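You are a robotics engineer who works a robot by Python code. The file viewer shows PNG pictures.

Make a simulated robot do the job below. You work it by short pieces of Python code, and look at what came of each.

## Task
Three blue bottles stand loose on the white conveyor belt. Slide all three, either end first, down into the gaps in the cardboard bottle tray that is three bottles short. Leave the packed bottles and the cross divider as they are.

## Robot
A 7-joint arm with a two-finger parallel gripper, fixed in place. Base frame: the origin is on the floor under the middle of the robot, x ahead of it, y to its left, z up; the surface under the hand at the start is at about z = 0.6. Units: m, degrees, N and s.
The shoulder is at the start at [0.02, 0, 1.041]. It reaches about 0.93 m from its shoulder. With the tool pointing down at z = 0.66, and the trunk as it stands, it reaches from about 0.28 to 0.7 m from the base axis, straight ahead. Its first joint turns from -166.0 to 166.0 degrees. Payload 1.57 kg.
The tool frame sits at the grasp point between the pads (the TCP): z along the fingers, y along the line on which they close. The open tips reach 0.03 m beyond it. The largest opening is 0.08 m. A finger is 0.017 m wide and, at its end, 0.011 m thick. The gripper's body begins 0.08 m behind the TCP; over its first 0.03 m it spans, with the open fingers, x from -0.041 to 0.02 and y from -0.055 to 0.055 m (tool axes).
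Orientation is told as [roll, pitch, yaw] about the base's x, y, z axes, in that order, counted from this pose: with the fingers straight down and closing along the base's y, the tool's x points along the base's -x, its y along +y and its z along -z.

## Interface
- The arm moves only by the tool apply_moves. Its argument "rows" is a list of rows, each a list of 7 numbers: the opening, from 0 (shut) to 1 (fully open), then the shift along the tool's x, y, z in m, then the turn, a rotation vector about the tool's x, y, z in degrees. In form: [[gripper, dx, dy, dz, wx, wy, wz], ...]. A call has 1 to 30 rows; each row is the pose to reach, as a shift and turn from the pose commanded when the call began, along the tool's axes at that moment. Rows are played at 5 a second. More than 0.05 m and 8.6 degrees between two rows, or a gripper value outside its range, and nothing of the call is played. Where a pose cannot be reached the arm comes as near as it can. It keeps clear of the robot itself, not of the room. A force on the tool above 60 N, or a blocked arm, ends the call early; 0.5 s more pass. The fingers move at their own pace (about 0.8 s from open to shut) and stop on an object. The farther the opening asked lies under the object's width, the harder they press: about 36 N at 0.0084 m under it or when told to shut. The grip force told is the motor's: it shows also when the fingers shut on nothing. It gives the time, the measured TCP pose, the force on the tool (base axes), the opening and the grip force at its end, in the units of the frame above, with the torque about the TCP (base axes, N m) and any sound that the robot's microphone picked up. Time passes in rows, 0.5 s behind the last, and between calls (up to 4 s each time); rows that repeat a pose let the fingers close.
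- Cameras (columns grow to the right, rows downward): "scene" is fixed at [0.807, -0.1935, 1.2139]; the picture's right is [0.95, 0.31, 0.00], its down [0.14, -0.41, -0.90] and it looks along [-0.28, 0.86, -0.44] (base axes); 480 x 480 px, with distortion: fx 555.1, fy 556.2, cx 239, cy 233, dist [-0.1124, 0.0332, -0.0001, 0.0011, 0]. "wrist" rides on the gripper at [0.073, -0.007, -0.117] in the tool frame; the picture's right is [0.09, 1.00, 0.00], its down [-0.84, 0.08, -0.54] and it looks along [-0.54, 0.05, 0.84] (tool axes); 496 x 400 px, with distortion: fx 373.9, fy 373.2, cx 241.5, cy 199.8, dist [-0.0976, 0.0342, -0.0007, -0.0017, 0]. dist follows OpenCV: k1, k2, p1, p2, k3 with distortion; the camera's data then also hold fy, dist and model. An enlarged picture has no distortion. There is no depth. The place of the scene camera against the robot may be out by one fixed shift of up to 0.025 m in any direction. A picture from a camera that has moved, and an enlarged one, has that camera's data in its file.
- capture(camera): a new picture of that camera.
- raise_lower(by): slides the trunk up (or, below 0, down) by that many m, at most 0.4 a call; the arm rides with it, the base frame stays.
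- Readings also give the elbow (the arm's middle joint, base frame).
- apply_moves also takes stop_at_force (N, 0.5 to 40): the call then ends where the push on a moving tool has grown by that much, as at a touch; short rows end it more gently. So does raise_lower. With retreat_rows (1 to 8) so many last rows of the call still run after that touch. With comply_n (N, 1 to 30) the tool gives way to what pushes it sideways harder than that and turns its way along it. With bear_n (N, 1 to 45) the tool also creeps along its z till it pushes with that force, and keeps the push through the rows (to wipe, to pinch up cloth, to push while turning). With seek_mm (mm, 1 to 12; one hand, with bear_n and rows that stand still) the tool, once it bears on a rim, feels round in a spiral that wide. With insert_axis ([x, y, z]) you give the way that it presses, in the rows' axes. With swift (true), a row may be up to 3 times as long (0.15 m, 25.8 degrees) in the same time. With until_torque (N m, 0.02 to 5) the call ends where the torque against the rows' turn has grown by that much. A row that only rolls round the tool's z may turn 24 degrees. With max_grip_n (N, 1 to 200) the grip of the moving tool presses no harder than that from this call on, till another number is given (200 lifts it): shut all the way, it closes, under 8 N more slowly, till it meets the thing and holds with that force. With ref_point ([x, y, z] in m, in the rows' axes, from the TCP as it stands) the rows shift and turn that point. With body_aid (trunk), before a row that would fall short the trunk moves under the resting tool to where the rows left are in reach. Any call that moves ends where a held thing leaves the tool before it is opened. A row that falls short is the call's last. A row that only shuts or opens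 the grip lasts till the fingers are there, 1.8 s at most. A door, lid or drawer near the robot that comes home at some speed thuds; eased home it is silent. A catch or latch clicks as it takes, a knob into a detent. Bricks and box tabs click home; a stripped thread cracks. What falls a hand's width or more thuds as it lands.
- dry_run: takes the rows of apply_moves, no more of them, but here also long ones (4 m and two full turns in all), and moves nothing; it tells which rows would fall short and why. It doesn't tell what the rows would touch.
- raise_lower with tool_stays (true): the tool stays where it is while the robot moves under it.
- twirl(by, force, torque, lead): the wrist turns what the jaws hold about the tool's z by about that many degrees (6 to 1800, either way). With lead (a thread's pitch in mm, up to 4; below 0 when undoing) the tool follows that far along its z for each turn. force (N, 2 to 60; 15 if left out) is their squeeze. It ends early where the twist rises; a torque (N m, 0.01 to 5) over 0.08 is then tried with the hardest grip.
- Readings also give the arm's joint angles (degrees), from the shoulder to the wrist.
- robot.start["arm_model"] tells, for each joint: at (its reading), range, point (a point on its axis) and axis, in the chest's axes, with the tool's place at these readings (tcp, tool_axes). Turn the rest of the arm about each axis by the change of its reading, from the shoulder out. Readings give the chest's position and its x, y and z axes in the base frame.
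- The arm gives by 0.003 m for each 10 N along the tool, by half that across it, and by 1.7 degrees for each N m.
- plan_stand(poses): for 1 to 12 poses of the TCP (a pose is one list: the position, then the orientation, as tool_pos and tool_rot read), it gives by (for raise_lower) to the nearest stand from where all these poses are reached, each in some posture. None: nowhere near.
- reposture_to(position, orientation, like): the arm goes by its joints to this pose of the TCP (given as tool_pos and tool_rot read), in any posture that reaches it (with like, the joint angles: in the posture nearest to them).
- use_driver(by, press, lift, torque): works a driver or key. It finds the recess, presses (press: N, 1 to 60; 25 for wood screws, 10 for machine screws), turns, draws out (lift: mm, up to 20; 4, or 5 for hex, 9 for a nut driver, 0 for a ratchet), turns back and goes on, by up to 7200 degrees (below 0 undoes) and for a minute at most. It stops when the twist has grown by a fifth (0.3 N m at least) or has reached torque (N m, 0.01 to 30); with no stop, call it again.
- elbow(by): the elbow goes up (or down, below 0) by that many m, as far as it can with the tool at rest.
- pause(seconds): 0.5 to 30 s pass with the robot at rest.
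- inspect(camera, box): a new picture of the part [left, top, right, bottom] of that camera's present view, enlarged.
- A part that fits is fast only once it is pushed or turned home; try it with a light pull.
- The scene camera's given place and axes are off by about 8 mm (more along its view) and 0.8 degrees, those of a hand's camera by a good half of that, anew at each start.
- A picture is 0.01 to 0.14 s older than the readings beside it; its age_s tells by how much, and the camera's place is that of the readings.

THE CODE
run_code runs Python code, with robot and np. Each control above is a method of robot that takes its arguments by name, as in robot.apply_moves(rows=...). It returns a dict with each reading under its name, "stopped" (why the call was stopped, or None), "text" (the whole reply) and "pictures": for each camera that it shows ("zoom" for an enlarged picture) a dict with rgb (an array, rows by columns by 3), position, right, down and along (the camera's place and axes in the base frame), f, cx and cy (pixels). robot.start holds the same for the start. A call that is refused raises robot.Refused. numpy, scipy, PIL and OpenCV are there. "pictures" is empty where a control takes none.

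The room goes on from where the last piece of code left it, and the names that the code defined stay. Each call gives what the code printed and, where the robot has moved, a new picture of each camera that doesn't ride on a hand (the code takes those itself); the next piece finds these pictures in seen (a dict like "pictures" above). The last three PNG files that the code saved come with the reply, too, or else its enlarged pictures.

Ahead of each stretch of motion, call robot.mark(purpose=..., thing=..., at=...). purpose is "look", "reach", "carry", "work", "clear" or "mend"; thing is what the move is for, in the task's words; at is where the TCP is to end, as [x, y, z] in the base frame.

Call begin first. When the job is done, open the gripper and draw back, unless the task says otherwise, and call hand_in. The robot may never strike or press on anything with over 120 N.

Request:
begin()

```text
The code runs in /workdir/runs/start0.
t: 0.0
tool_pos: [0.3559, 0.4257, 1.0454]
tool_rot: [0.0, 0.0, 0.0]
force: [-0.2, 0.8, -1.0]
torque: [-0.01, -0.01, 0.02]
width: 0.0799
grasp_force: 0.0
joint angles: [-53.7, 29.7, -3.0, 77.6, 1.5, 72.8, 50.6]
elbow: [0.1433, 0.169, 1.3374]
trunk travel left (down, up): [-0.221, 0.259]
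chest position: [0.0006, 0.0005, 1.0402]
chest axes: [[1.0, 0.0002, 0.0], [-0.0002, 1.0, 0.0], [0.0, 0.0, 1.0]]
at 0 s; pictures: scene
```

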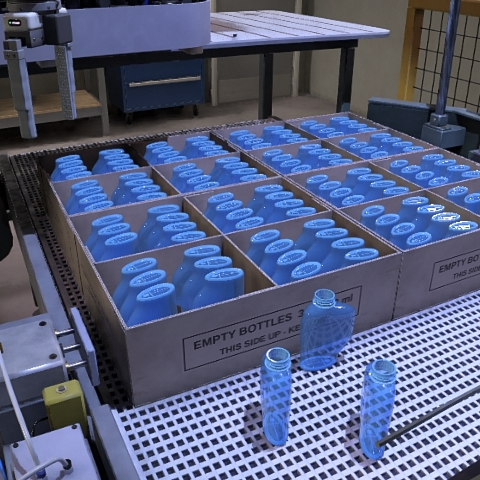

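```python
from PIL import Image
import cv2, json
print({k:v for k,v in robot.start.items() if k not in('pictures',)})
w=robot.capture(camera='wrist')
print(w['text'])
pw=w['pictures']['wrist']; print({k:v for k,v in pw.items() if k!='rgb'})
Image.fromarray(pw['rgb']).resize((992,800),Image.LANCZOS).save('w0.png')
s=robot.capture(camera='scene'); ps=s['pictures']['scene'];print({k:v for k,v in ps.items() if k!='rgb'})
Image.fromarray(ps['rgb']).resize((1200,1200),Image.LANCZOS).save('s0.png')
```

```text
{'stopped': None, 'text': 't: 0.0\ntool_pos: [0.3559, 0.4257, 1.0454]\ntool_rot: [0.0, 0.0, 0.0]\nforce: [-0.2, 0.8, -1.0]\ntorque: [-0.01, -0.01, 0.02]\nwidth: 0.0799\ngrasp_force: 0.0\njoint angles: [-53.7, 29.7, -3.0, 77.6, 1.5, 72.8, 50.6]\nelbow: [0.1433, 0.169, 1.3374]\ntrunk travel left (down, up): [-0.221, 0.259]\nchest position: [0.0006, 0.0005, 1.0402]\nchest axes: [[1.0, 0.0002, 0.0], [-0.0002, 1.0, 0.0], [0.0, 0.0, 1.0]]', 't': 0.0, 'tool_pos': [0.3559, 0.4257, 1.0454], 'tool_rot': [0.0, 0.0, 0.0], 'force': [-0.2, 0.8, -1.0], 'torque': [-0.01, -0.01, 0.02], 'width': 0.0799, 'grasp_force': 0.0, 'joint angles': [-53.7, 29.7, -3.0, 77.6, 1.5, 72.8, 50.6], 'elbow': [0.1433, 0.169, 1.3374], 'trunk travel left (down, up)': [-0.221, 0.259], 'chest position': [0.0006, 0.0005, 1.0402], 'chest axes': [[1.0, 0.0002, 0.0], [-0.0002, 1.0, 0.0], [0.0, 0.0, 1.0]], 'arm_model': {'at': [-53.68, 29.67, -2.96, 77.59, 1.53, 72.78, 50.64], 'range': [[-164.0, 164.0], [-84.0, 118.0], [-147.0, 147.0], [2.0, 147.0], [-164.0, 164.0], [-115.0, 115.0], [-172.0, 172.0]], 'point': [[0.02, 0.0, -0.14], [0.02, 0.0, 0.0], [0.0517, 0.0431, 0.0938], [0.1446, 0.1664, 0.2959], [0.2162, 0.2552, 0.2963], [0.3562, 0.426, 0.2279], [0.3562, 0.426, 0.1579]], 'axis': [[0.0, 0.0, -1.0], [-0.8057, 0.5923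, 0.0], [0.2932, 0.3988, 0.8689], [-0.778, 0.6277, -0.0256], [0.6056, 0.7386, -0.296], [-0.7733, 0.6341, 0.0], [0.0, 0.0, -1.0]], 'slides': [False, False, False, False, False, False, False], 'tcp': [0.3562, 0.426, 0.0029], 'tool_axes': [[-1.0, -0.0001, 0.0], [-0.0001, 1.0, 0.0], [0.0, 0.0, -1.0]]}}
taken
{'position': array([0.2828, 0.4188, 1.1606]), 'right': array([-9.200e-02,  9.957e-01,  5.000e-04]), 'down': array([0.8367, 0.077 , 0.5422]), 'along': array([ 0.5399,  0.0503, -0.8403]), 'f': 373.9, 'cx': 241.5, 'cy': 199.8, 'fy': 373.2, 'dist': array([-0.0976,  0.0342, -0.0007, -0.0017,  0.    ]), 'model': 'radial', 'age_s': 0.134}
{'position': array([ 0.807 , -0.1935,  1.2139]), 'right': array([0.9502, 0.3118, 0.    ]), 'down': array([ 0.1359, -0.4142, -0.9   ]), 'along': array([-0.2806,  0.8551, -0.4359]), 'f': 555.1, 'cx': 239.0, 'cy': 233.0, 'fy': 556.2, 'dist': array([-1.124e-01,  3.320e-02, -1.000e-04,  1.100e-03,  0.000e+00]), 'model': 'radial', 'age_s': 0.116}
at 0 s; pictures: w0.png, s0.png
```

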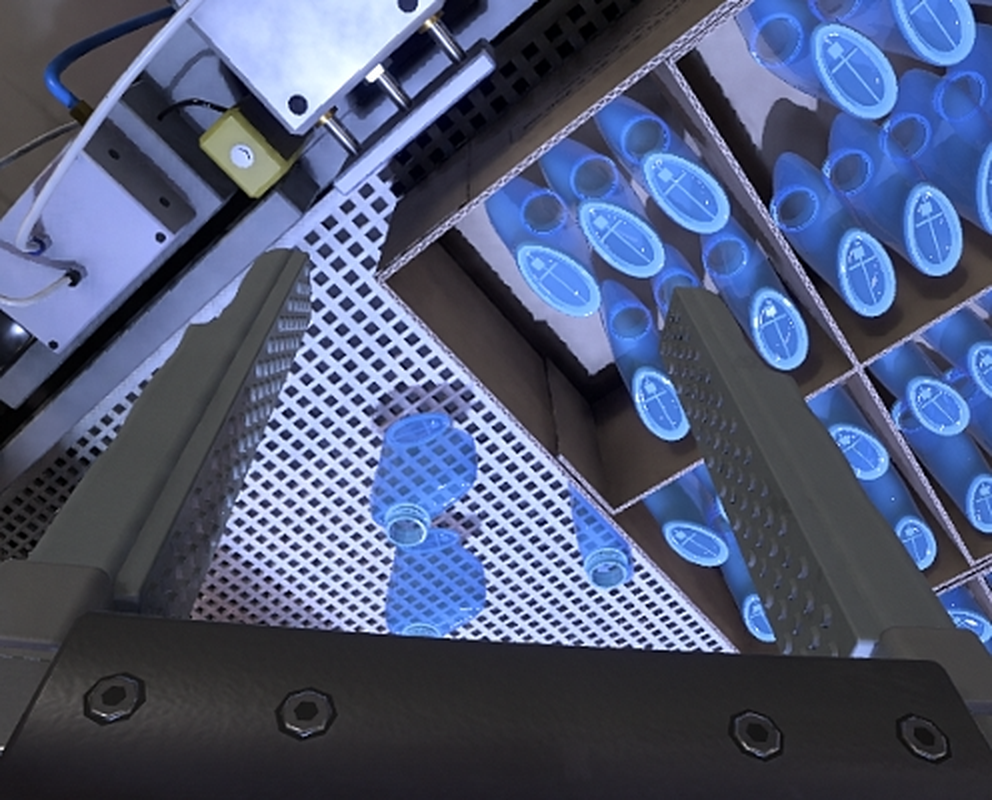

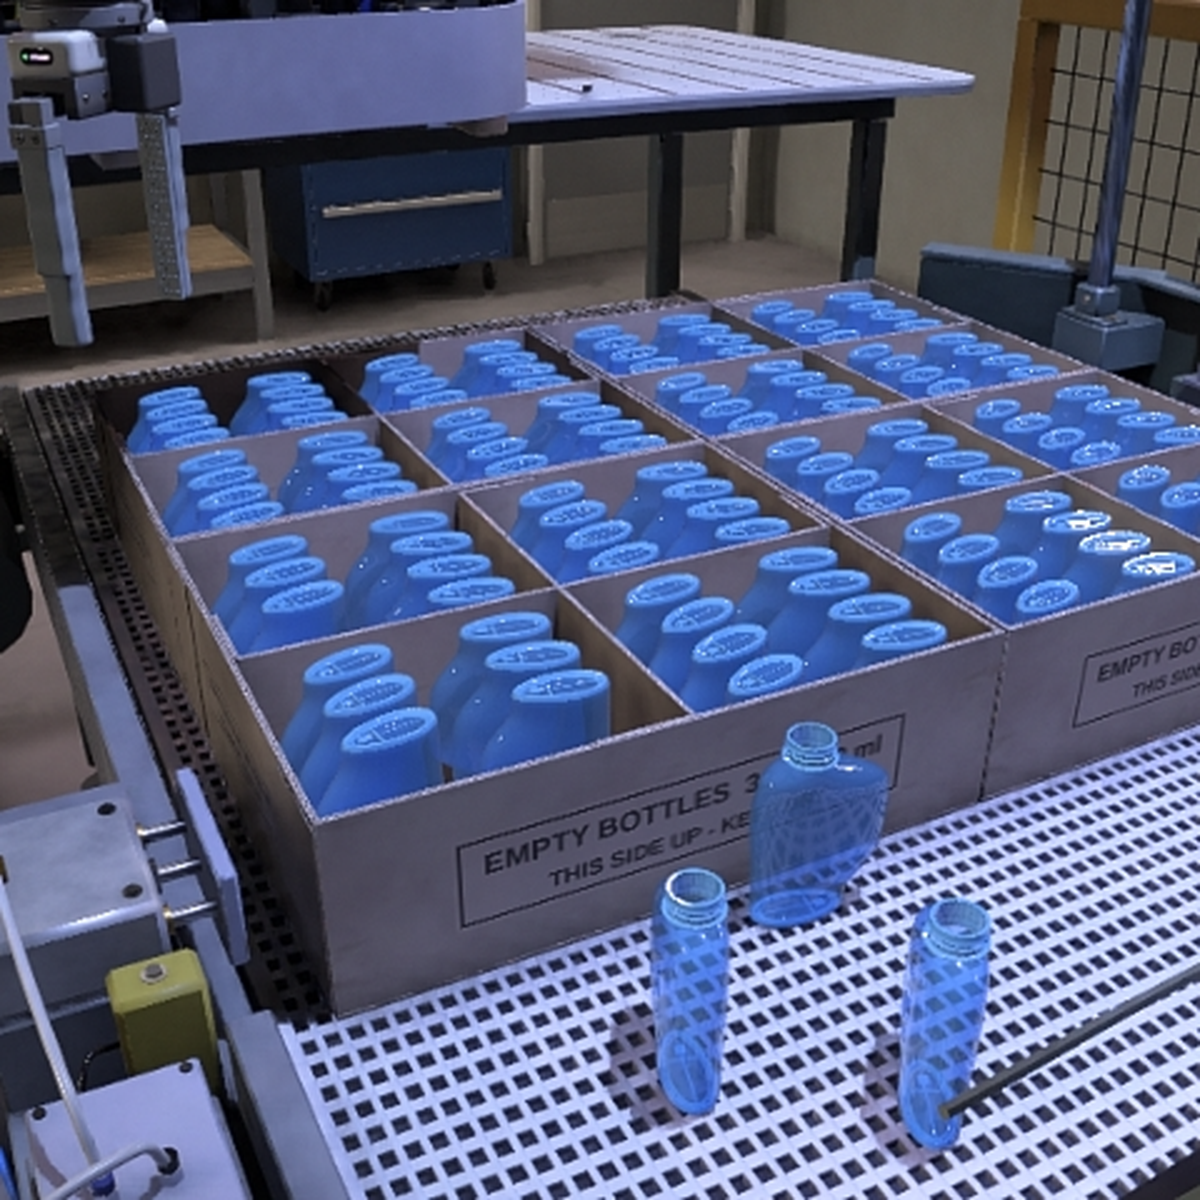

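```python
def zoom(cam,box,name):
    r=robot.inspect(camera=cam,box=box); p=r['pictures']['zoom']
    Image.fromarray(p['rgb']).save(name)
    print(name,p['rgb'].shape,{k:v for k,v in p.items() if k!='rgb'})
    return p
zw1=zoom('wrist',[180,0,440,260],'a.png')
zw2=zoom('wrist',[170,180,330,340],'b.png')
zs1=zoom('scene',[230,270,430,470],'c.png')
```

```text
a.png (394, 496, 3) {'position': array([0.2828, 0.4188, 1.1606]), 'right': array([-9.200e-02,  9.957e-01,  5.000e-04]), 'down': array([0.8367, 0.077 , 0.5422]), 'along': array([ 0.5399,  0.0503, -0.8403]), 'f': 540.8, 'cx': 142.2, 'cy': 304.1, 'age_s': 0.134}
b.png (394, 496, 3) {'position': array([0.2828, 0.4188, 1.1606]), 'right': array([-9.200e-02,  9.957e-01,  5.000e-04]), 'down': array([0.8367, 0.077 , 0.5422]), 'along': array([ 0.5399,  0.0503, -0.8403]), 'f': 902.3, 'cx': 226.4, 'cy': 48.1, 'age_s': 0.134}
c.png (480, 480, 3) {'position': array([ 0.807 , -0.1935,  1.2139]), 'right': array([0.9502, 0.3118, 0.    ]), 'down': array([ 0.1359, -0.4142, -0.9   ]), 'along': array([-0.2806,  0.8551, -0.4359]), 'f': 1285.0, 'cx': 22.5, 'cy': -85.6, 'age_s': 0.116}
at 0 s; pictures: a.png, b.png, c.png
```

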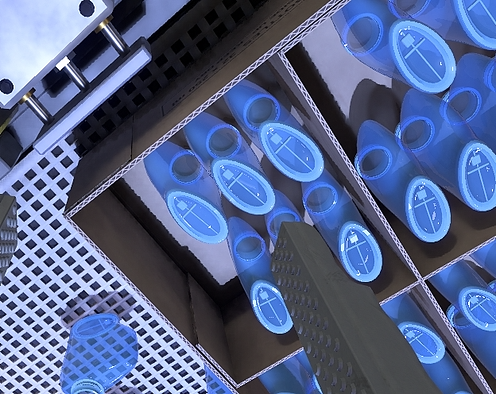

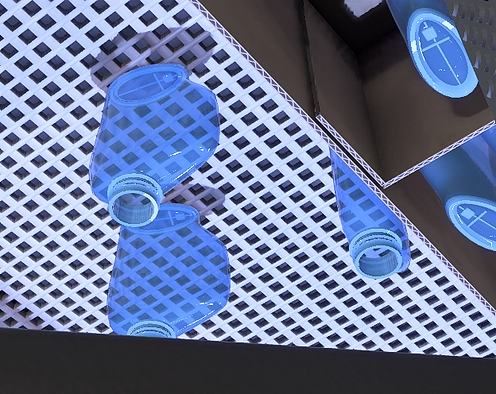

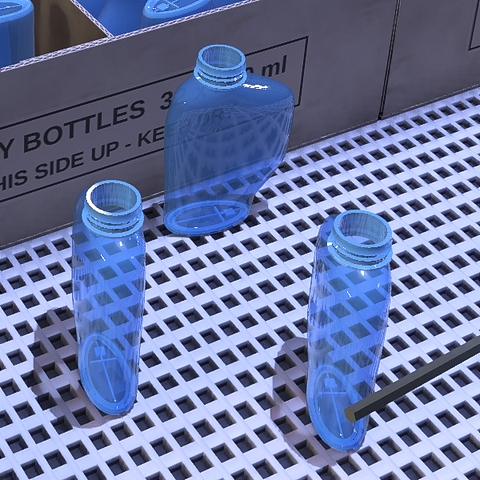

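```python
def mosaic(cam,box,scale=4,tile=None):
    # returns undistorted hi-res picture dict
    base=robot.capture(camera=cam)['pictures'][cam]
    H,W=base['rgb'].shape[:2]
    tw=int(W/scale); th=int(H/scale)
    xs=np.linspace(box[0],max(box[0],box[2]-tw),max(1,int(np.ceil((box[2]-box[0]-tw)/(tw*0.8)))+1))
    ys=np.linspace(box[1],max(box[1],box[3]-th),max(1,int(np.ceil((box[3]-box[1]-th)/(th*0.8)))+1))
    F=base['f']*scale
    K=np.array([[base['f'],0,base['cx']],[0,base['fy'],base['cy']],[0,0,1]])
    c=np.array([[box[0],box[1]],[box[2],box[1]],[box[2],box[3]],[box[0],box[3]]],float)
    u=cv2.undistortPoints(c[:,None],K,base['dist'])[:,0]
    lo=u.min(0);hi=u.max(0)
    CX,CY=-lo*F; OW,OH=((hi-lo)*F).astype(int)
    acc=np.zeros((OH,OW,3));wt=np.zeros((OH,OW))
    for y in ys:
        for x in xs:
            p=robot.inspect(camera=cam,box=[int(x),int(y),min(W,int(x)+tw),min(H,int(y)+th)])['pictures']['zoom']
            s=F/p['f']; M=np.array([[s,0,CX-s*p['cx']],[0,s,CY-s*p['cy']]])
            h,w=p['rgb'].shape[:2]
            ww=np.outer(np.minimum(np.arange(h),np.arange(h)[::-1])+.01,np.minimum(np.arange(w),np.arange(w)[::-1])+.01)
            ww=cv2.warpAffine(ww,M,(OW,OH))
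            acc+=cv2.warpAffine(p['rgb'].astype(np.float32),M,(OW,OH),flags=cv2.INTER_CUBIC,borderMode=cv2.BORDER_REPLICATE)*ww[...,None];wt+=ww
    out={k:p[k] for k in('position','right','down','along')}
    out.update(rgb=np.clip(acc/np.maximum(wt,1e-9)[...,None],0,255).astype(np.uint8),f=F,cx=CX,cy=CY)
    return out
S0=mosaic('scene',[0,130,480,480],3)
W0=mosaic('wrist',[100,0,496,340],3)
Image.fromarray(S0['rgb']).save('S0.png');Image.fromarray(W0['rgb']).save('W0.png')
print(S0['rgb'].shape,W0['rgb'].shape)
```

```text
(1088, 1501, 3) (1083, 1253, 3)
at 0 s; pictures: S0.png, W0.png
```

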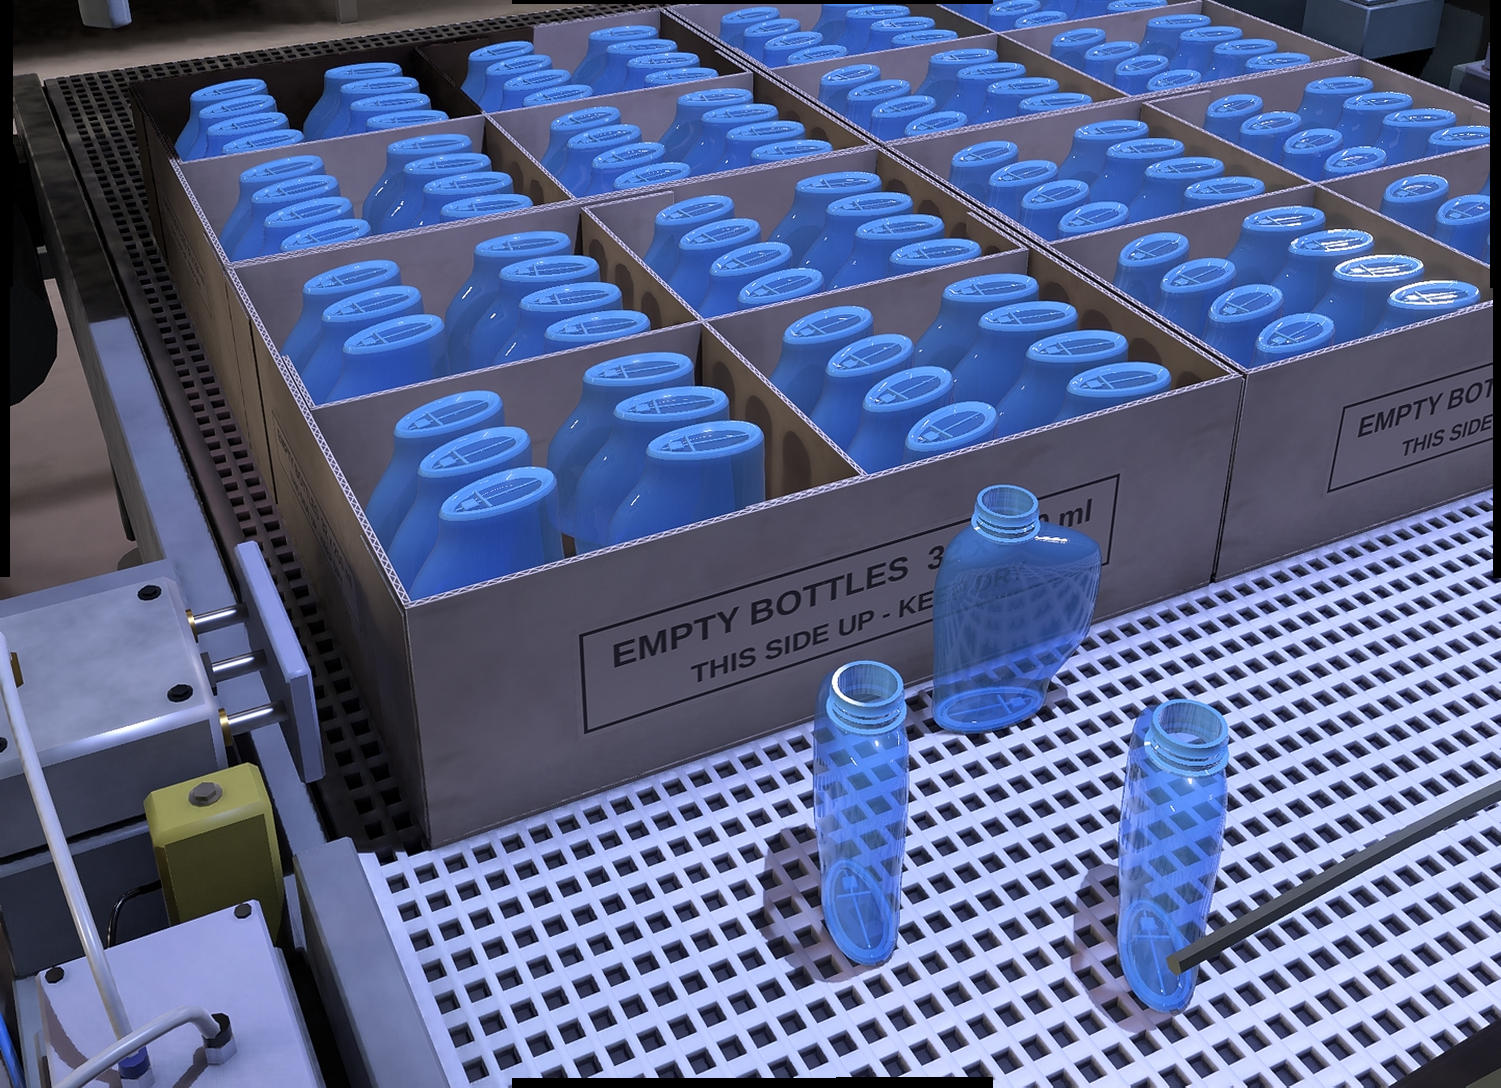

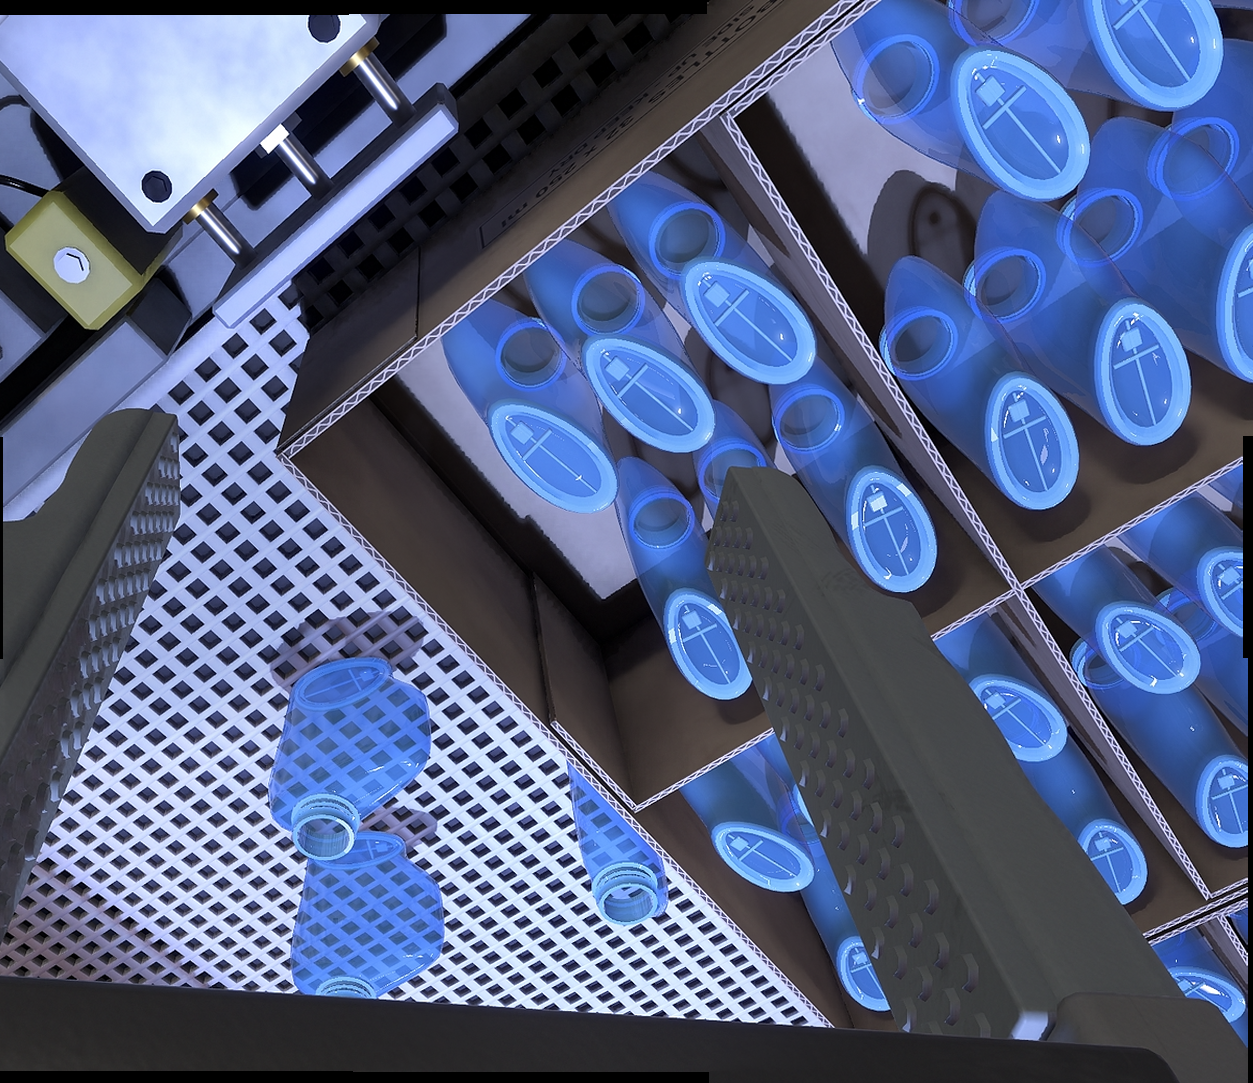

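```python
from scipy.spatial.transform import Rotation as Rot
from scipy.optimize import least_squares
np.set_printoptions(precision=4,suppress=True,linewidth=150)
def Rc(p): 
    R=np.array([p['right'],p['down'],p['along']]).T
    u,s,vt=np.linalg.svd(R);return u@vt
def ray(p,uv):
    d=Rc(p)@np.array([(uv[0]-p['cx'])/p['f'],(uv[1]-p['cy'])/p['f'],1]);return d/np.linalg.norm(d)
def proj(p,X):
    c=(np.asarray(X)-p['position'])@Rc(p)
    return c[...,:2]/c[...,2:]*p['f']+[p['cx'],p['cy']]
def onz(p,uv,z):
    d=ray(p,uv);return p['position']+d*(z-p['position'][2])/d[2]
def tri(obs):
    A=np.zeros((3,3));b=np.zeros(3)
    for p,uv in obs:
        d=ray(p,uv);M=np.eye(3)-np.outer(d,d);A+=M;b+=M@p['position']
    X=np.linalg.solve(A,b)
    return X,[np.round(proj(p,X)-uv,1) for p,uv in obs]
C0={'FL':((406,606),(281,456)),'Fm':((866,478),(637,808)),'Lm':((312,408),(727,119)),'X':((702,321),(1017,588)),'Rm':((1027,251),(1210,897)),
'A':((867,683),(324,834)),'C':((1006,500),(626,902)),'bolt':((205,791),(71,265)),
'b1':((498,493),(553,456)),'b2':((474,452),(648,394)),'b3':((448,415),(748,320)),'b4':((705,440),(708,644)),'b6':((637,369),(891,528)),
'b7':((393,333),(1020,124)),'b10':((597,327),(1031,440)),'b11':((571,297),(1142,371)),'sc1':((180,692),(157,185)),'sc2':((149,592),(323,28)),'Abase':((860,912),(341,684))}
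for k,(a,b) in C0.items(): print(k,*tri([(S0,a),(W0,b)]))
```

```text
FL [0.4596 0.3697 0.7549] [array([13.3, -6.3]), array([-10.6, -14. ])]
Fm [0.6306 0.5453 0.7533] [array([ 1.9, -2. ]), array([-1.6, -2.7])]
Lm [0.3243 0.512  0.7625] [array([12.6, -5.5]), array([-12.4, -20.3])]
X [0.4914 0.6755 0.7635] [array([ 0.6, -0.6]), array([-0.8, -1.1])]
Rm [0.662  0.8446 0.7601] [array([-2.7,  4.3]), array([4.6, 6.2])]
A [0.6713 0.3957 0.7411] [array([ 4.3, -3.7]), array([-2.6, -4.4])]
C [0.7027 0.5552 0.7462] [array([-0.4,  0.5]), array([0.3, 0.6])]
bolt [0.407  0.2786 0.7051] [array([18.7, -5.3]), array([-14.9, -16.8])]
b1 [0.4526 0.4766 0.7518] [array([ 7.9, -4.9]), array([ -6.8, -10.2])]
b2 [0.4233 0.5081 0.7538] [array([ 8. , -4.9]), array([ -7.4, -11.3])]
b3 [0.3919 0.5384 0.7552] [array([ 7.8, -4.6]), array([ -7.6, -11.7])]
b4 [0.5358 0.5585 0.7522] [array([ 2.4, -2.2]), array([-2.2, -3.5])]
b6 [0.4718 0.6183 0.7562] [array([ 2.1, -1.9]), array([-2.3, -3.5])]
b7 [0.3189 0.6086 0.7626] [array([ 7.4, -4.3]), array([ -8.3, -13.6])]
b10 [0.4291 0.6588 0.7584] [array([ 2. , -1.8]), array([-2.5, -3.6])]
b11 [0.3985 0.688  0.7612] [array([ 1.4, -1.2]), array([-1.9, -2.7])]
sc1 [0.3699 0.3173 0.7212] [array([18.6, -4.8]), array([-16. , -19.4])]
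sc2 [0.312  0.3762 0.7251] [array([19.5, -4.5]), array([-17.8, -25.3])]
Abase [0.6737 0.3937 0.6063] [array([ 6.1, -4.7]), array([-3.4, -5.1])]
at 0 s; pictures: none, as the robot has not moved
```

```python
R0=np.diag([-1.,1,-1])
def Rtool(rot): return Rot.from_euler('xyz',rot,degrees=True).as_matrix()@R0
def rot_of(R): return Rot.from_matrix(R@R0.T).as_euler('xyz',degrees=True)
SG0=mosaic('scene',[0,0,100,160],6)
WF=mosaic('wrist',[0,0,496,400],2.5)
def draw(p,pts=(),lines=(),name='o.png',col=(255,0,0),crop=None,sc=1):
    im=p['rgb'].copy()
    if sc!=1: im=cv2.resize(im,None,fx=sc,fy=sc,interpolation=cv2.INTER_CUBIC)
    f=lambda X:((proj(p,np.array(X))+.5)*sc-.5)
    for X in pts:
        u=f(X);cv2.circle(im,(int(round(u[0])),int(round(u[1]))),3,col,-1)
    for L in lines:
        u=f(L);cv2.polylines(im,[np.round(u*16).astype(np.int32)],False,col,1,cv2.LINE_AA,4)
    if crop is not None: im=im[int(crop[1]*sc):int(crop[3]*sc),int(crop[0]*sc):int(crop[2]*sc)]
    Image.fromarray(im).save(name)
T0=np.array(robot.start['tool_pos'])
L=[]
for s in(-1,1):
    L.append([T0+R0@np.array([x,s*y,0.03]) for x,y in[(-.0085,.04),(.0085,.04),(.0085,.051),(-.0085,.051),(-.0085,.04)]])
    for x in(-.0085,.0085): L.append([T0+R0@np.array([x,s*.04,z]) for z in(.03,-.05)])
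draw(SG0,lines=L,name='a.png');draw(WF,lines=L,name='b.png')
print(R0.T@(WF['position']-T0))
```

```text
[ 0.0731 -0.0069 -0.1152]
at 0 s; pictures: a.png, b.png
```

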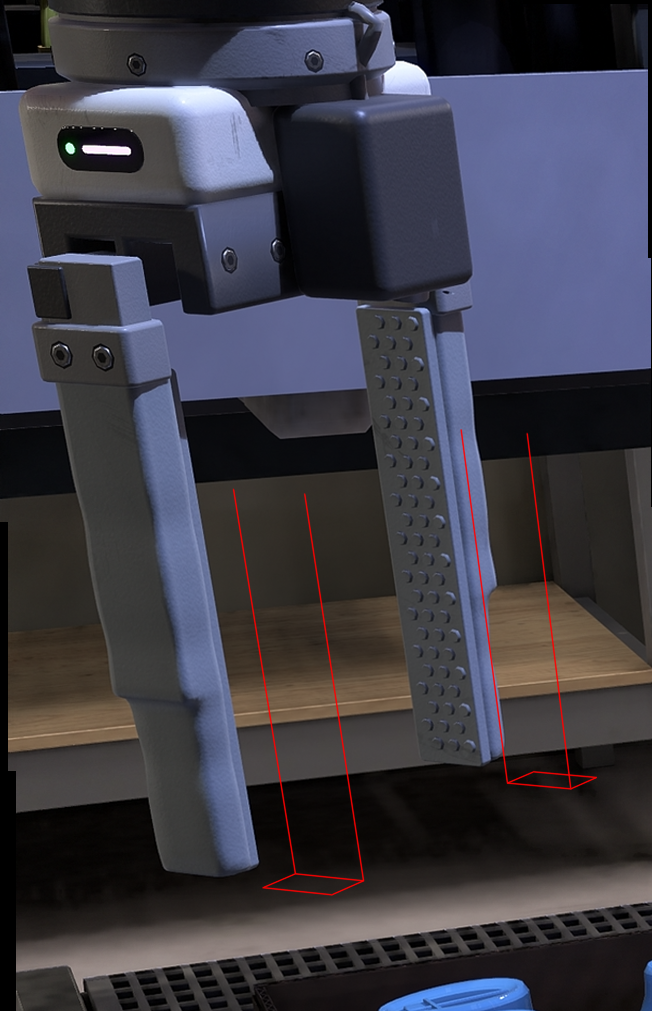

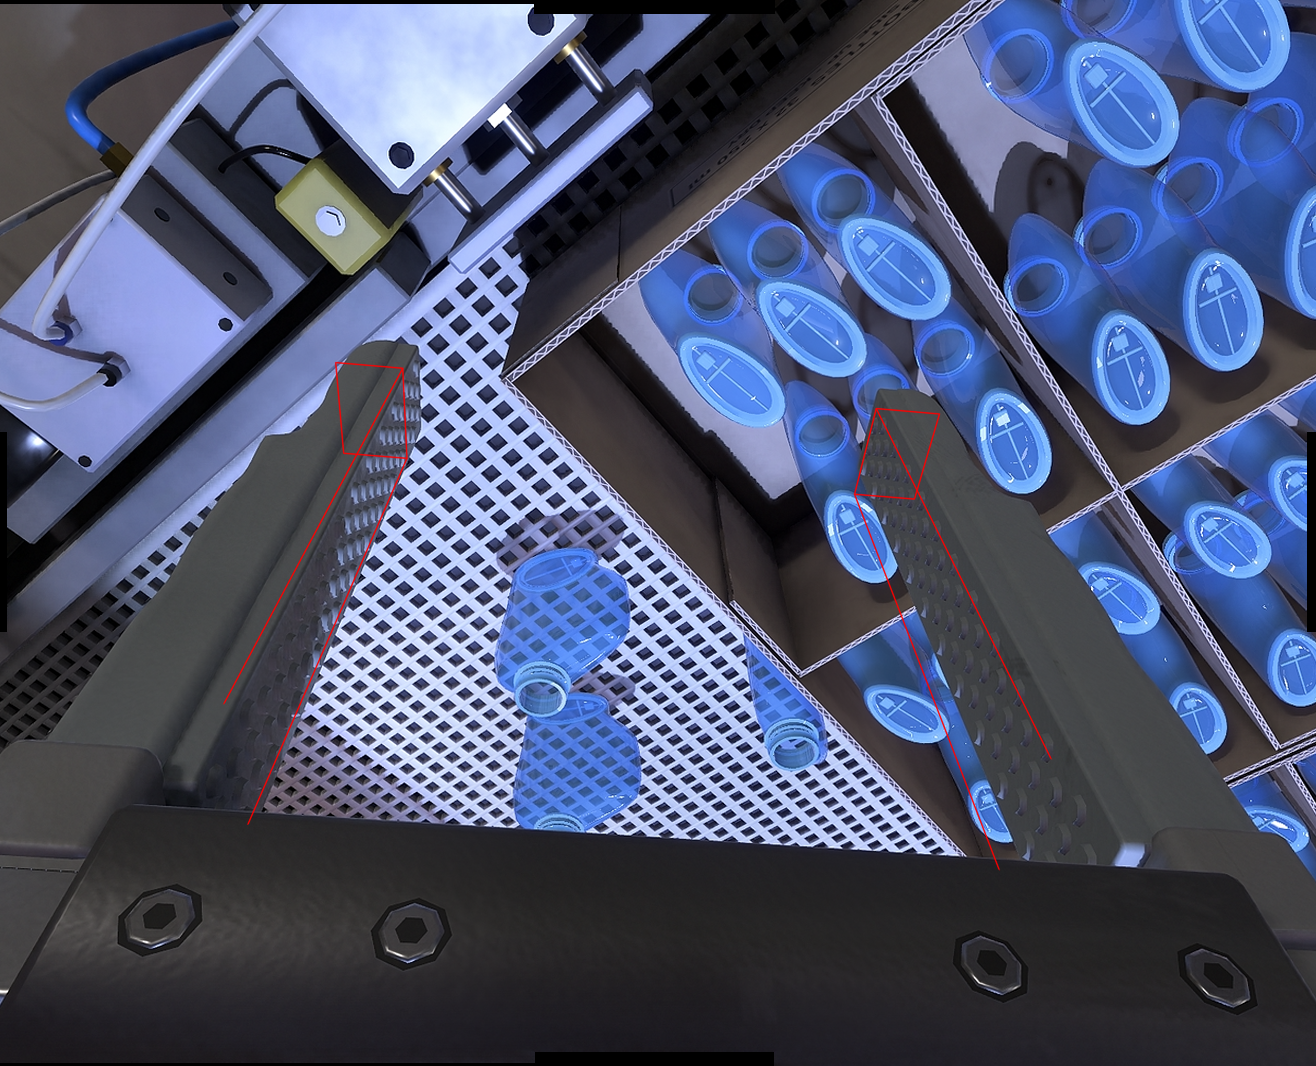

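```python
for p in(S0,SG0):p['cam']='scene'
for p in(W0,WF):p['cam']='wrist';p['T']=T0;p['R']=R0
def corr(p,x):
    d=x[:6] if p['cam']=='scene' else x[6:12]
    R=Rc(p);q=dict(p);q['position']=p['position']+R@d[:3]
    R2=R@Rot.from_rotvec(d[3:]).as_matrix()
    q['right'],q['down'],q['along']=R2.T
    return q
OBS={k:[(S0,a),(W0,b)] for k,(a,b) in C0.items()}
FIX=[(SG0,(258,866),T0+R0@np.array([-.0085,-.04,.03]),4),(SG0,(421,759),T0+R0@np.array([.0085,.04,.03]),4),(SG0,(484,765),T0+R0@np.array([-.0085,.04,.03]),4),
(WF,(417,346),T0+R0@np.array([.0085,-.04,.03]),4),(WF,(420,432),T0+R0@np.array([-.0085,-.04,.03]),4),(WF,(877,390),T0+R0@np.array([.0085,.04,.03]),4),(WF,(857,477),T0+R0@np.array([-.0085,.04,.03]),4)]
LEV=[(['FL','Fm'],.002),(['Lm','X','Rm'],.001),(['b1','b2','b3','b4','b6','b7','b10','b11'],.001),(['A','C'],.001)]
def BA(verbose=True):
    keys=list(OBS)
    x0=np.r_[np.zeros(12),np.concatenate([tri(OBS[k])[0] for k in keys])]
    def res(x):
        P=dict(zip(keys,x[12:].reshape(-1,3)));r=[];cache={}
        def cc(p):
            if id(p) not in cache:cache[id(p)]=corr(p,x)
            return cache[id(p)]
        for k in keys:
            for p,uv in OBS[k]: r+=list((proj(cc(p),P[k])-uv)/1.5)
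        for p,uv,X,s in FIX: r+=list((proj(cc(p),X)-uv)/s)
        for g,s in LEV:
            z=np.array([P[k][2] for k in g]);r+=list((z-z.mean())/s)
        r+=list(x[:3]/.016)+list(x[3:6]/np.radians(.6))+list(x[6:9]/.004)+list(x[9:12]/np.radians(.4))
        return np.array(r)
    s=least_squares(res,x0,loss='soft_l1',x_scale=0.001)
    P=dict(zip(keys,s.x[12:].reshape(-1,3)))
    sd=np.sqrt(np.diag(np.linalg.inv(s.jac.T@s.jac)))
    print('cost',s.cost,'scene',s.x[:3],np.degrees(s.x[3:6]),'wrist',s.x[6:9],np.degrees(s.x[9:12]))
    if verbose:
        for i,k in enumerate(keys): print(k,P[k],sd[12+3*i:15+3*i],[np.round(proj(corr(p,s.x),P[k])-uv,1).tolist() for p,uv in OBS[k]])
        print([np.round(proj(corr(p,s.x),X)-uv,1).tolist() for p,uv,X,_ in FIX])
    return s.x[:12],P
CAL,P=BA()
```

```text
cost 11.359125584106119 scene [ 0.0083 -0.0137  0.029 ] [-0.9253  0.1621 -0.1324] wrist [-0.0022  0.0033 -0.0041] [-0.2962  0.2965 -0.1734]
FL [0.4693 0.3737 0.758 ] [0.002  0.002  0.0029] [[0.3, 0.1], [-0.0, -0.3]]
Fm [0.6383 0.5487 0.7556] [0.0034 0.0031 0.0032] [[0.7, -1.4], [-0.6, -0.8]]
Lm [0.3333 0.5194 0.757 ] [0.0017 0.002  0.003 ] [[1.7, -0.4], [-0.4, -0.7]]
X [0.5004 0.6851 0.7571] [0.0025 0.0038 0.0031] [[0.1, 0.2], [0.0, -0.1]]
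Rm [0.6694 0.8537 0.7567] [0.0042 0.006  0.0033] [[0.4, -2.0], [-0.4, -0.6]]
A [0.6773 0.3984 0.7485] [0.0037 0.0029 0.0034] [[-0.5, -0.1], [0.0, 0.8]]
C [0.709  0.5582 0.7495] [0.004  0.0035 0.0034] [[-0.1, 0.8], [0.4, 0.1]]
bolt [0.4166 0.2844 0.7117] [0.0021 0.0024 0.0035] [[-0.8, 0.2], [0.5, 0.5]]
b1 [0.4622 0.4812 0.751 ] [0.002  0.0021 0.003 ] [[-0.3, 0.3], [0.2, 0.3]]
b2 [0.4329 0.5137 0.751 ] [0.0019 0.0022 0.003 ] [[0.2, -0.0], [-0.1, -0.2]]
b3 [0.4011 0.5453 0.7507] [0.0018 0.0023 0.003 ] [[-0.1, -0.4], [-0.1, 0.1]]
b4 [0.5449 0.5635 0.751 ] [0.0026 0.0028 0.003 ] [[-0.4, 0.5], [0.3, 0.4]]
b6 [0.4809 0.6261 0.7509] [0.0023 0.0032 0.0031] [[-0.5, 0.5], [0.3, 0.4]]
b7 [0.3259 0.6206 0.7515] [0.002  0.003  0.0031] [[0.4, 0.9], [0.1, -0.2]]
b10 [0.4375 0.6692 0.7506] [0.0022 0.0036 0.0031] [[-0.8, 0.0], [0.1, 0.5]]
b11 [0.406  0.7008 0.7508] [0.0023 0.004  0.0031] [[-1.5, 0.9], [0.4, 0.8]]
sc1 [0.3799 0.3226 0.7258] [0.0018 0.0021 0.0033] [[-0.8, 0.1], [0.4, 0.4]]
sc2 [0.3223 0.3814 0.7267] [0.0017 0.0018 0.0033] [[1.3, -0.2], [-0.5, -0.6]]
Abase [0.6794 0.3975 0.615 ] [0.0041 0.0035 0.0048] [[0.3, -0.2], [-0.3, -0.5]]
[[2.8, -1.4], [-1.6, -0.4], [1.1, 0.1], [-0.6, 0.6], [-0.7, 3.5], [0.8, -1.9], [-1.0, -4.4]]
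at 0 s; pictures: none, as the robot has not moved
```

```python
U=np.array([np.cos(np.radians(45)),np.sin(np.radians(45)),0]);V=np.array([-U[1],U[0],0]);Z=np.array([0,0,1.])
O=P['FL'].copy();O[2]=0
def uv2(u,v,z=0): return O+u*U+v*V+z*Z
def touv(X): d=np.asarray(X)-O;return np.array([d@U,d@V,d@Z])
def ortho(p,z,ur,vr,res=0.0004,grid=0.02):
    q=corr(p,CAL)
    us=np.arange(ur[0],ur[1],res);vs=np.arange(vr[1],vr[0],-res)
    G=O+us[None,:,None]*U+vs[:,None,None]*V+z*Z
    m=proj(q,G).astype(np.float32)
    im=cv2.remap(p['rgb'],m[...,0],m[...,1],cv2.INTER_CUBIC)
    ov=im.copy()
    for u in np.arange(np.ceil(ur[0]/grid)*grid,ur[1],grid):
        x=int(round((u-ur[0])/res));cv2.line(ov,(x,0),(x,len(vs)),(255,255,0),1)
    for v in np.arange(np.ceil(vr[0]/grid)*grid,vr[1],grid):
        y=int(round((vr[1]-v)/res));cv2.line(ov,(0,y),(len(us),y),(255,255,0),1)
    im=cv2.addWeighted(im,.7,ov,.3,0)
    for u in np.arange(np.ceil(ur[0]/grid)*grid,ur[1],grid):
        x=int(round((u-ur[0])/res));cv2.putText(im,'%d'%round(u*1000),(x+2,12),0,.4,(255,255,0),1)
    for v in np.arange(np.ceil(vr[0]/grid)*grid,vr[1],grid):
        y=int(round((vr[1]-v)/res));cv2.putText(im,'%d'%round(v*1000),(0,y-2),0,.4,(255,255,0),1)
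    return im
for k in P: print(k,touv(P[k]))
Image.fromarray(ortho(W0,.751,(-.04,.40),(-.18,.32))).save('a.png')
Image.fromarray(ortho(S0,.751,(-.04,.52),(-.26,.42),.0005)).save('b.png')
Image.fromarray(np.hstack([ortho(S0,.612,(.08,.38),(-.28,.0),.0004),ortho(W0,.612,(.08,.38),(-.28,.0),.0004)])).save('c.png')
```

```text
FL [0.    0.    0.758]
Fm [0.2432 0.0042 0.7556]
Lm [0.0068 0.1991 0.757 ]
X [0.2422 0.1982 0.7571]
Rm [0.4809 0.1979 0.7567]
A [ 0.1646 -0.1296  0.7485]
C [ 0.2999 -0.0391  0.7495]
bolt [-0.1004 -0.0259  0.7117]
b1 [0.071 0.081 0.751]
b2 [0.0733 0.1247 0.751 ]
b3 [0.0731 0.1695 0.7507]
b4 [0.1876 0.0807 0.751 ]
b6 [0.1867 0.1703 0.7509]
b7 [0.0732 0.2759 0.7515]
b10 [0.1865 0.2314 0.7506]
b11 [0.1866 0.276  0.7508]
sc1 [-0.0994  0.027   0.7258]
sc2 [-0.0985  0.1094  0.7267]
Abase [ 0.1654 -0.1317  0.615 ]
at 0 s; pictures: a.png, b.png, c.png
```

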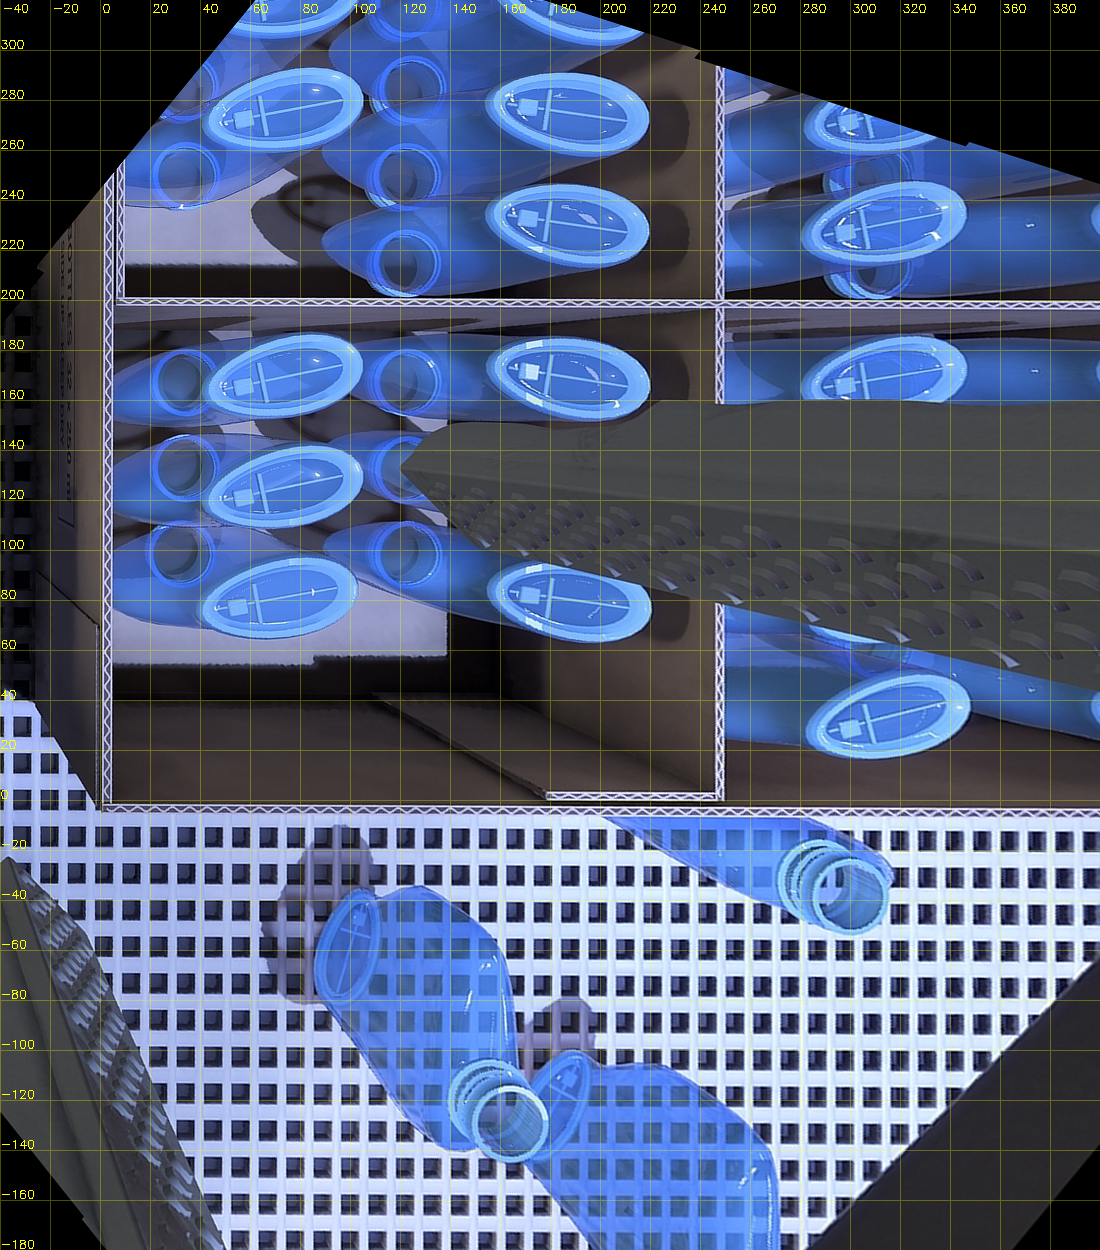

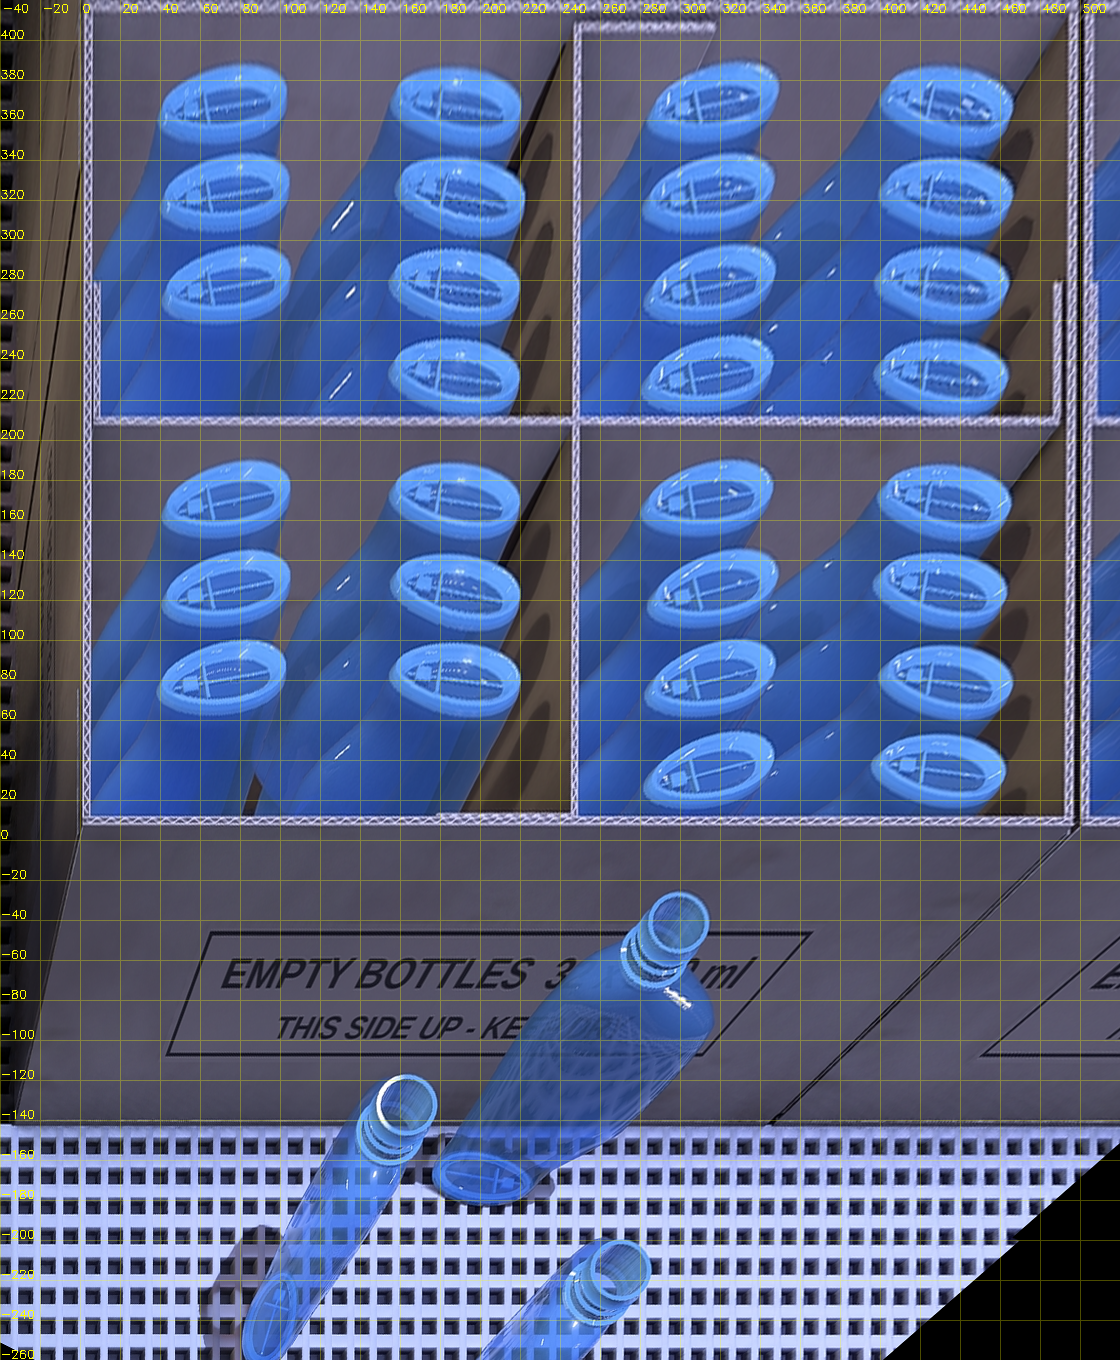

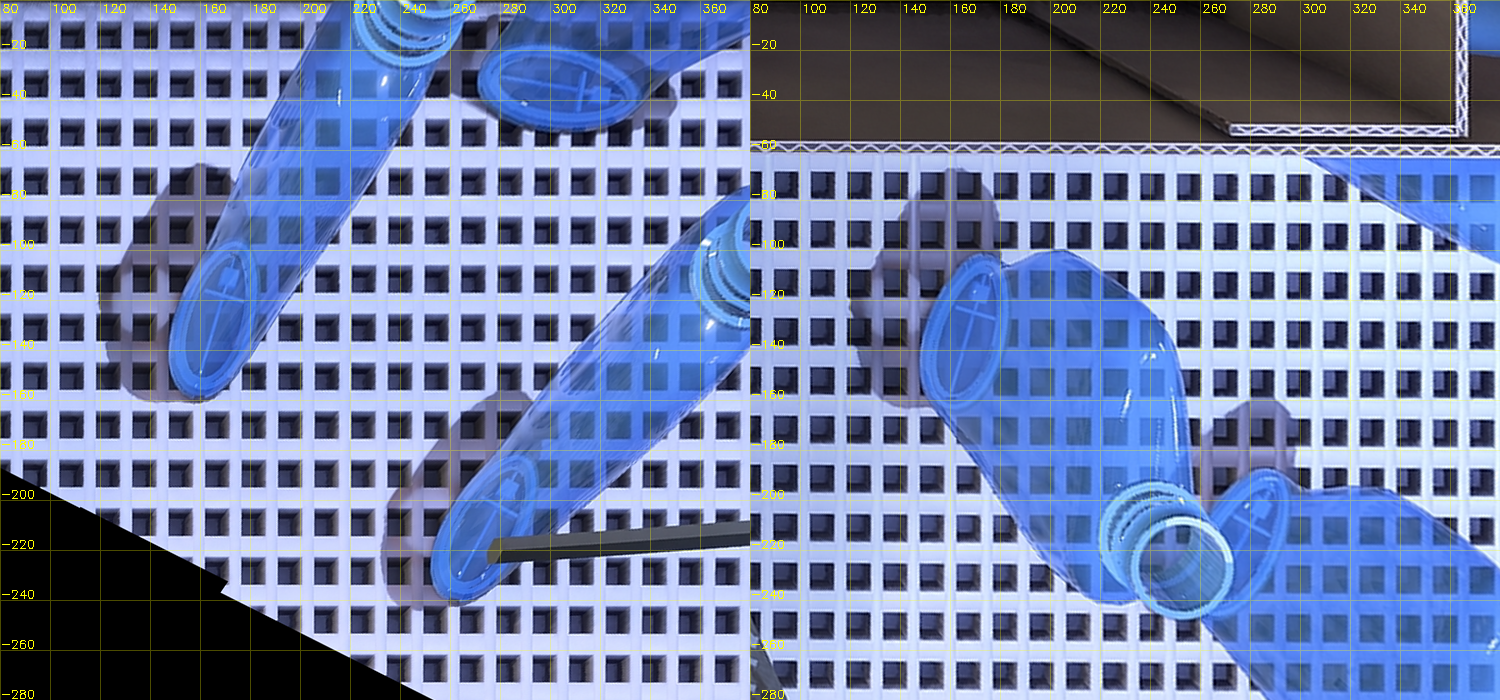

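```python
Sc=corr(S0,CAL);Wc=corr(W0,CAL);WFc=corr(WF,CAL)
nB=onz(Sc,(1190,721),.749);nA=P['A'];nC=P['C']
print(nA,nB,nC,touv(nB))
# hose: epipolar lines
L=[]
for uv in[(135,1052),(85,930),(40,780),(3,640),(1175,963)]:
    L.append([onz(Sc,uv,z) for z in np.arange(.66,.95,.02)])
draw(WFc,pts=[x for l in L for x in l[2::5]],lines=L,name='a.png')
def vplane(p,c,head,sr=(-.06,.08),zr=(.59,.77),res=.00025):
    q=corr(p,CAL);h=np.array([np.cos(np.radians(head)),np.sin(np.radians(head)),0])
    ss=np.arange(*sr,res);zs=np.arange(zr[1],zr[0],-res)
    G=np.r_[c[:2],0]+ss[None,:,None]*h+zs[:,None,None]*Z
    m=proj(q,G).astype(np.float32);im=cv2.remap(p['rgb'],m[...,0],m[...,1],cv2.INTER_CUBIC);ov=im.copy()
    for s in np.arange(sr[0],sr[1],.01):
        x=int(round((s-sr[0])/res));cv2.line(ov,(x,0),(x,len(zs)),(255,255,0),1);cv2.putText(im,'%d'%round(s*1000),(x+2,12),0,.4,(255,0,0),1)
    for z in np.arange(zr[0],zr[1],.01):
        y=int(round((zr[1]-z)/res));cv2.line(ov,(0,y),(len(ss),y),(255,255,0),1);cv2.putText(im,'%d'%round(z*1000),(0,y-2),0,.4,(255,0,0),1)
    return cv2.addWeighted(im,.75,ov,.25,0)
Image.fromarray(np.hstack([vplane(S0,nC,37),vplane(W0,nA,119),vplane(S0,nA,13,sr=(-.04,.04))])).save('b.png')
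am=robot.start['arm_model']
def Rgrasp(az,tilt):
    # fingers point outward along az, leaning by tilt from the vertical; camera on the upper side
    a=np.radians(az);t=np.radians(tilt);h=np.array([np.cos(a),np.sin(a),0])
    z=h*np.sin(t)-Z*np.cos(t);x=h*np.cos(t)+Z*np.sin(t);return np.array([x,np.cross(z,x),z]).T
for nm,n in(('A',nA),('B',nB),('C',nC)):
    az=np.degrees(np.arctan2(n[1],n[0]-.02))
    for t in((10,15,20,25,30) if nm=='A' else(45,50,53,56,60,65)):
        R=Rgrasp(az,t);T=n-Z*.005-R[:,2]*.02
        r=robot.plan_stand(poses=[list(T)+list(rot_of(R))])
        wr=T-.225*R[:,2]
        print(nm,round(az,1),t,np.hypot(wr[0]-.02,wr[1]).round(3),wr[2].round(3),r['text'][:100])
```

```text
[0.6773 0.3984 0.7485] [0.8122 0.4164 0.749 ] [0.709  0.5582 0.7495] [ 0.2727 -0.2123  0.749 ]
A 31.2 10 0.726 0.985 by: None
A 31.2 15 0.705 0.98 by: None
A 31.2 20 0.685 0.974 by: None
A 31.2 25 0.665 0.966 by: -0.1
A 31.2 30 0.646 0.956 by: 0.0
B 27.7 45 0.722 0.917 by: None
B 27.7 50 0.707 0.901 by: None
B 27.7 53 0.699 0.891 by: None
B 27.7 56 0.692 0.881 by: None
B 27.7 60 0.683 0.866 by: None
B 27.7 65 0.673 0.848 by: None
C 39.0 45 0.713 0.918 by: None
C 39.0 50 0.699 0.902 by: None
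C 39.0 53 0.691 0.892 by: None
C 39.0 56 0.684 0.881 by: None
C 39.0 60 0.675 0.867 by: None
C 39.0 65 0.665 0.848 by: -0.2
at 0 s; pictures: scene, a.png, b.png
```

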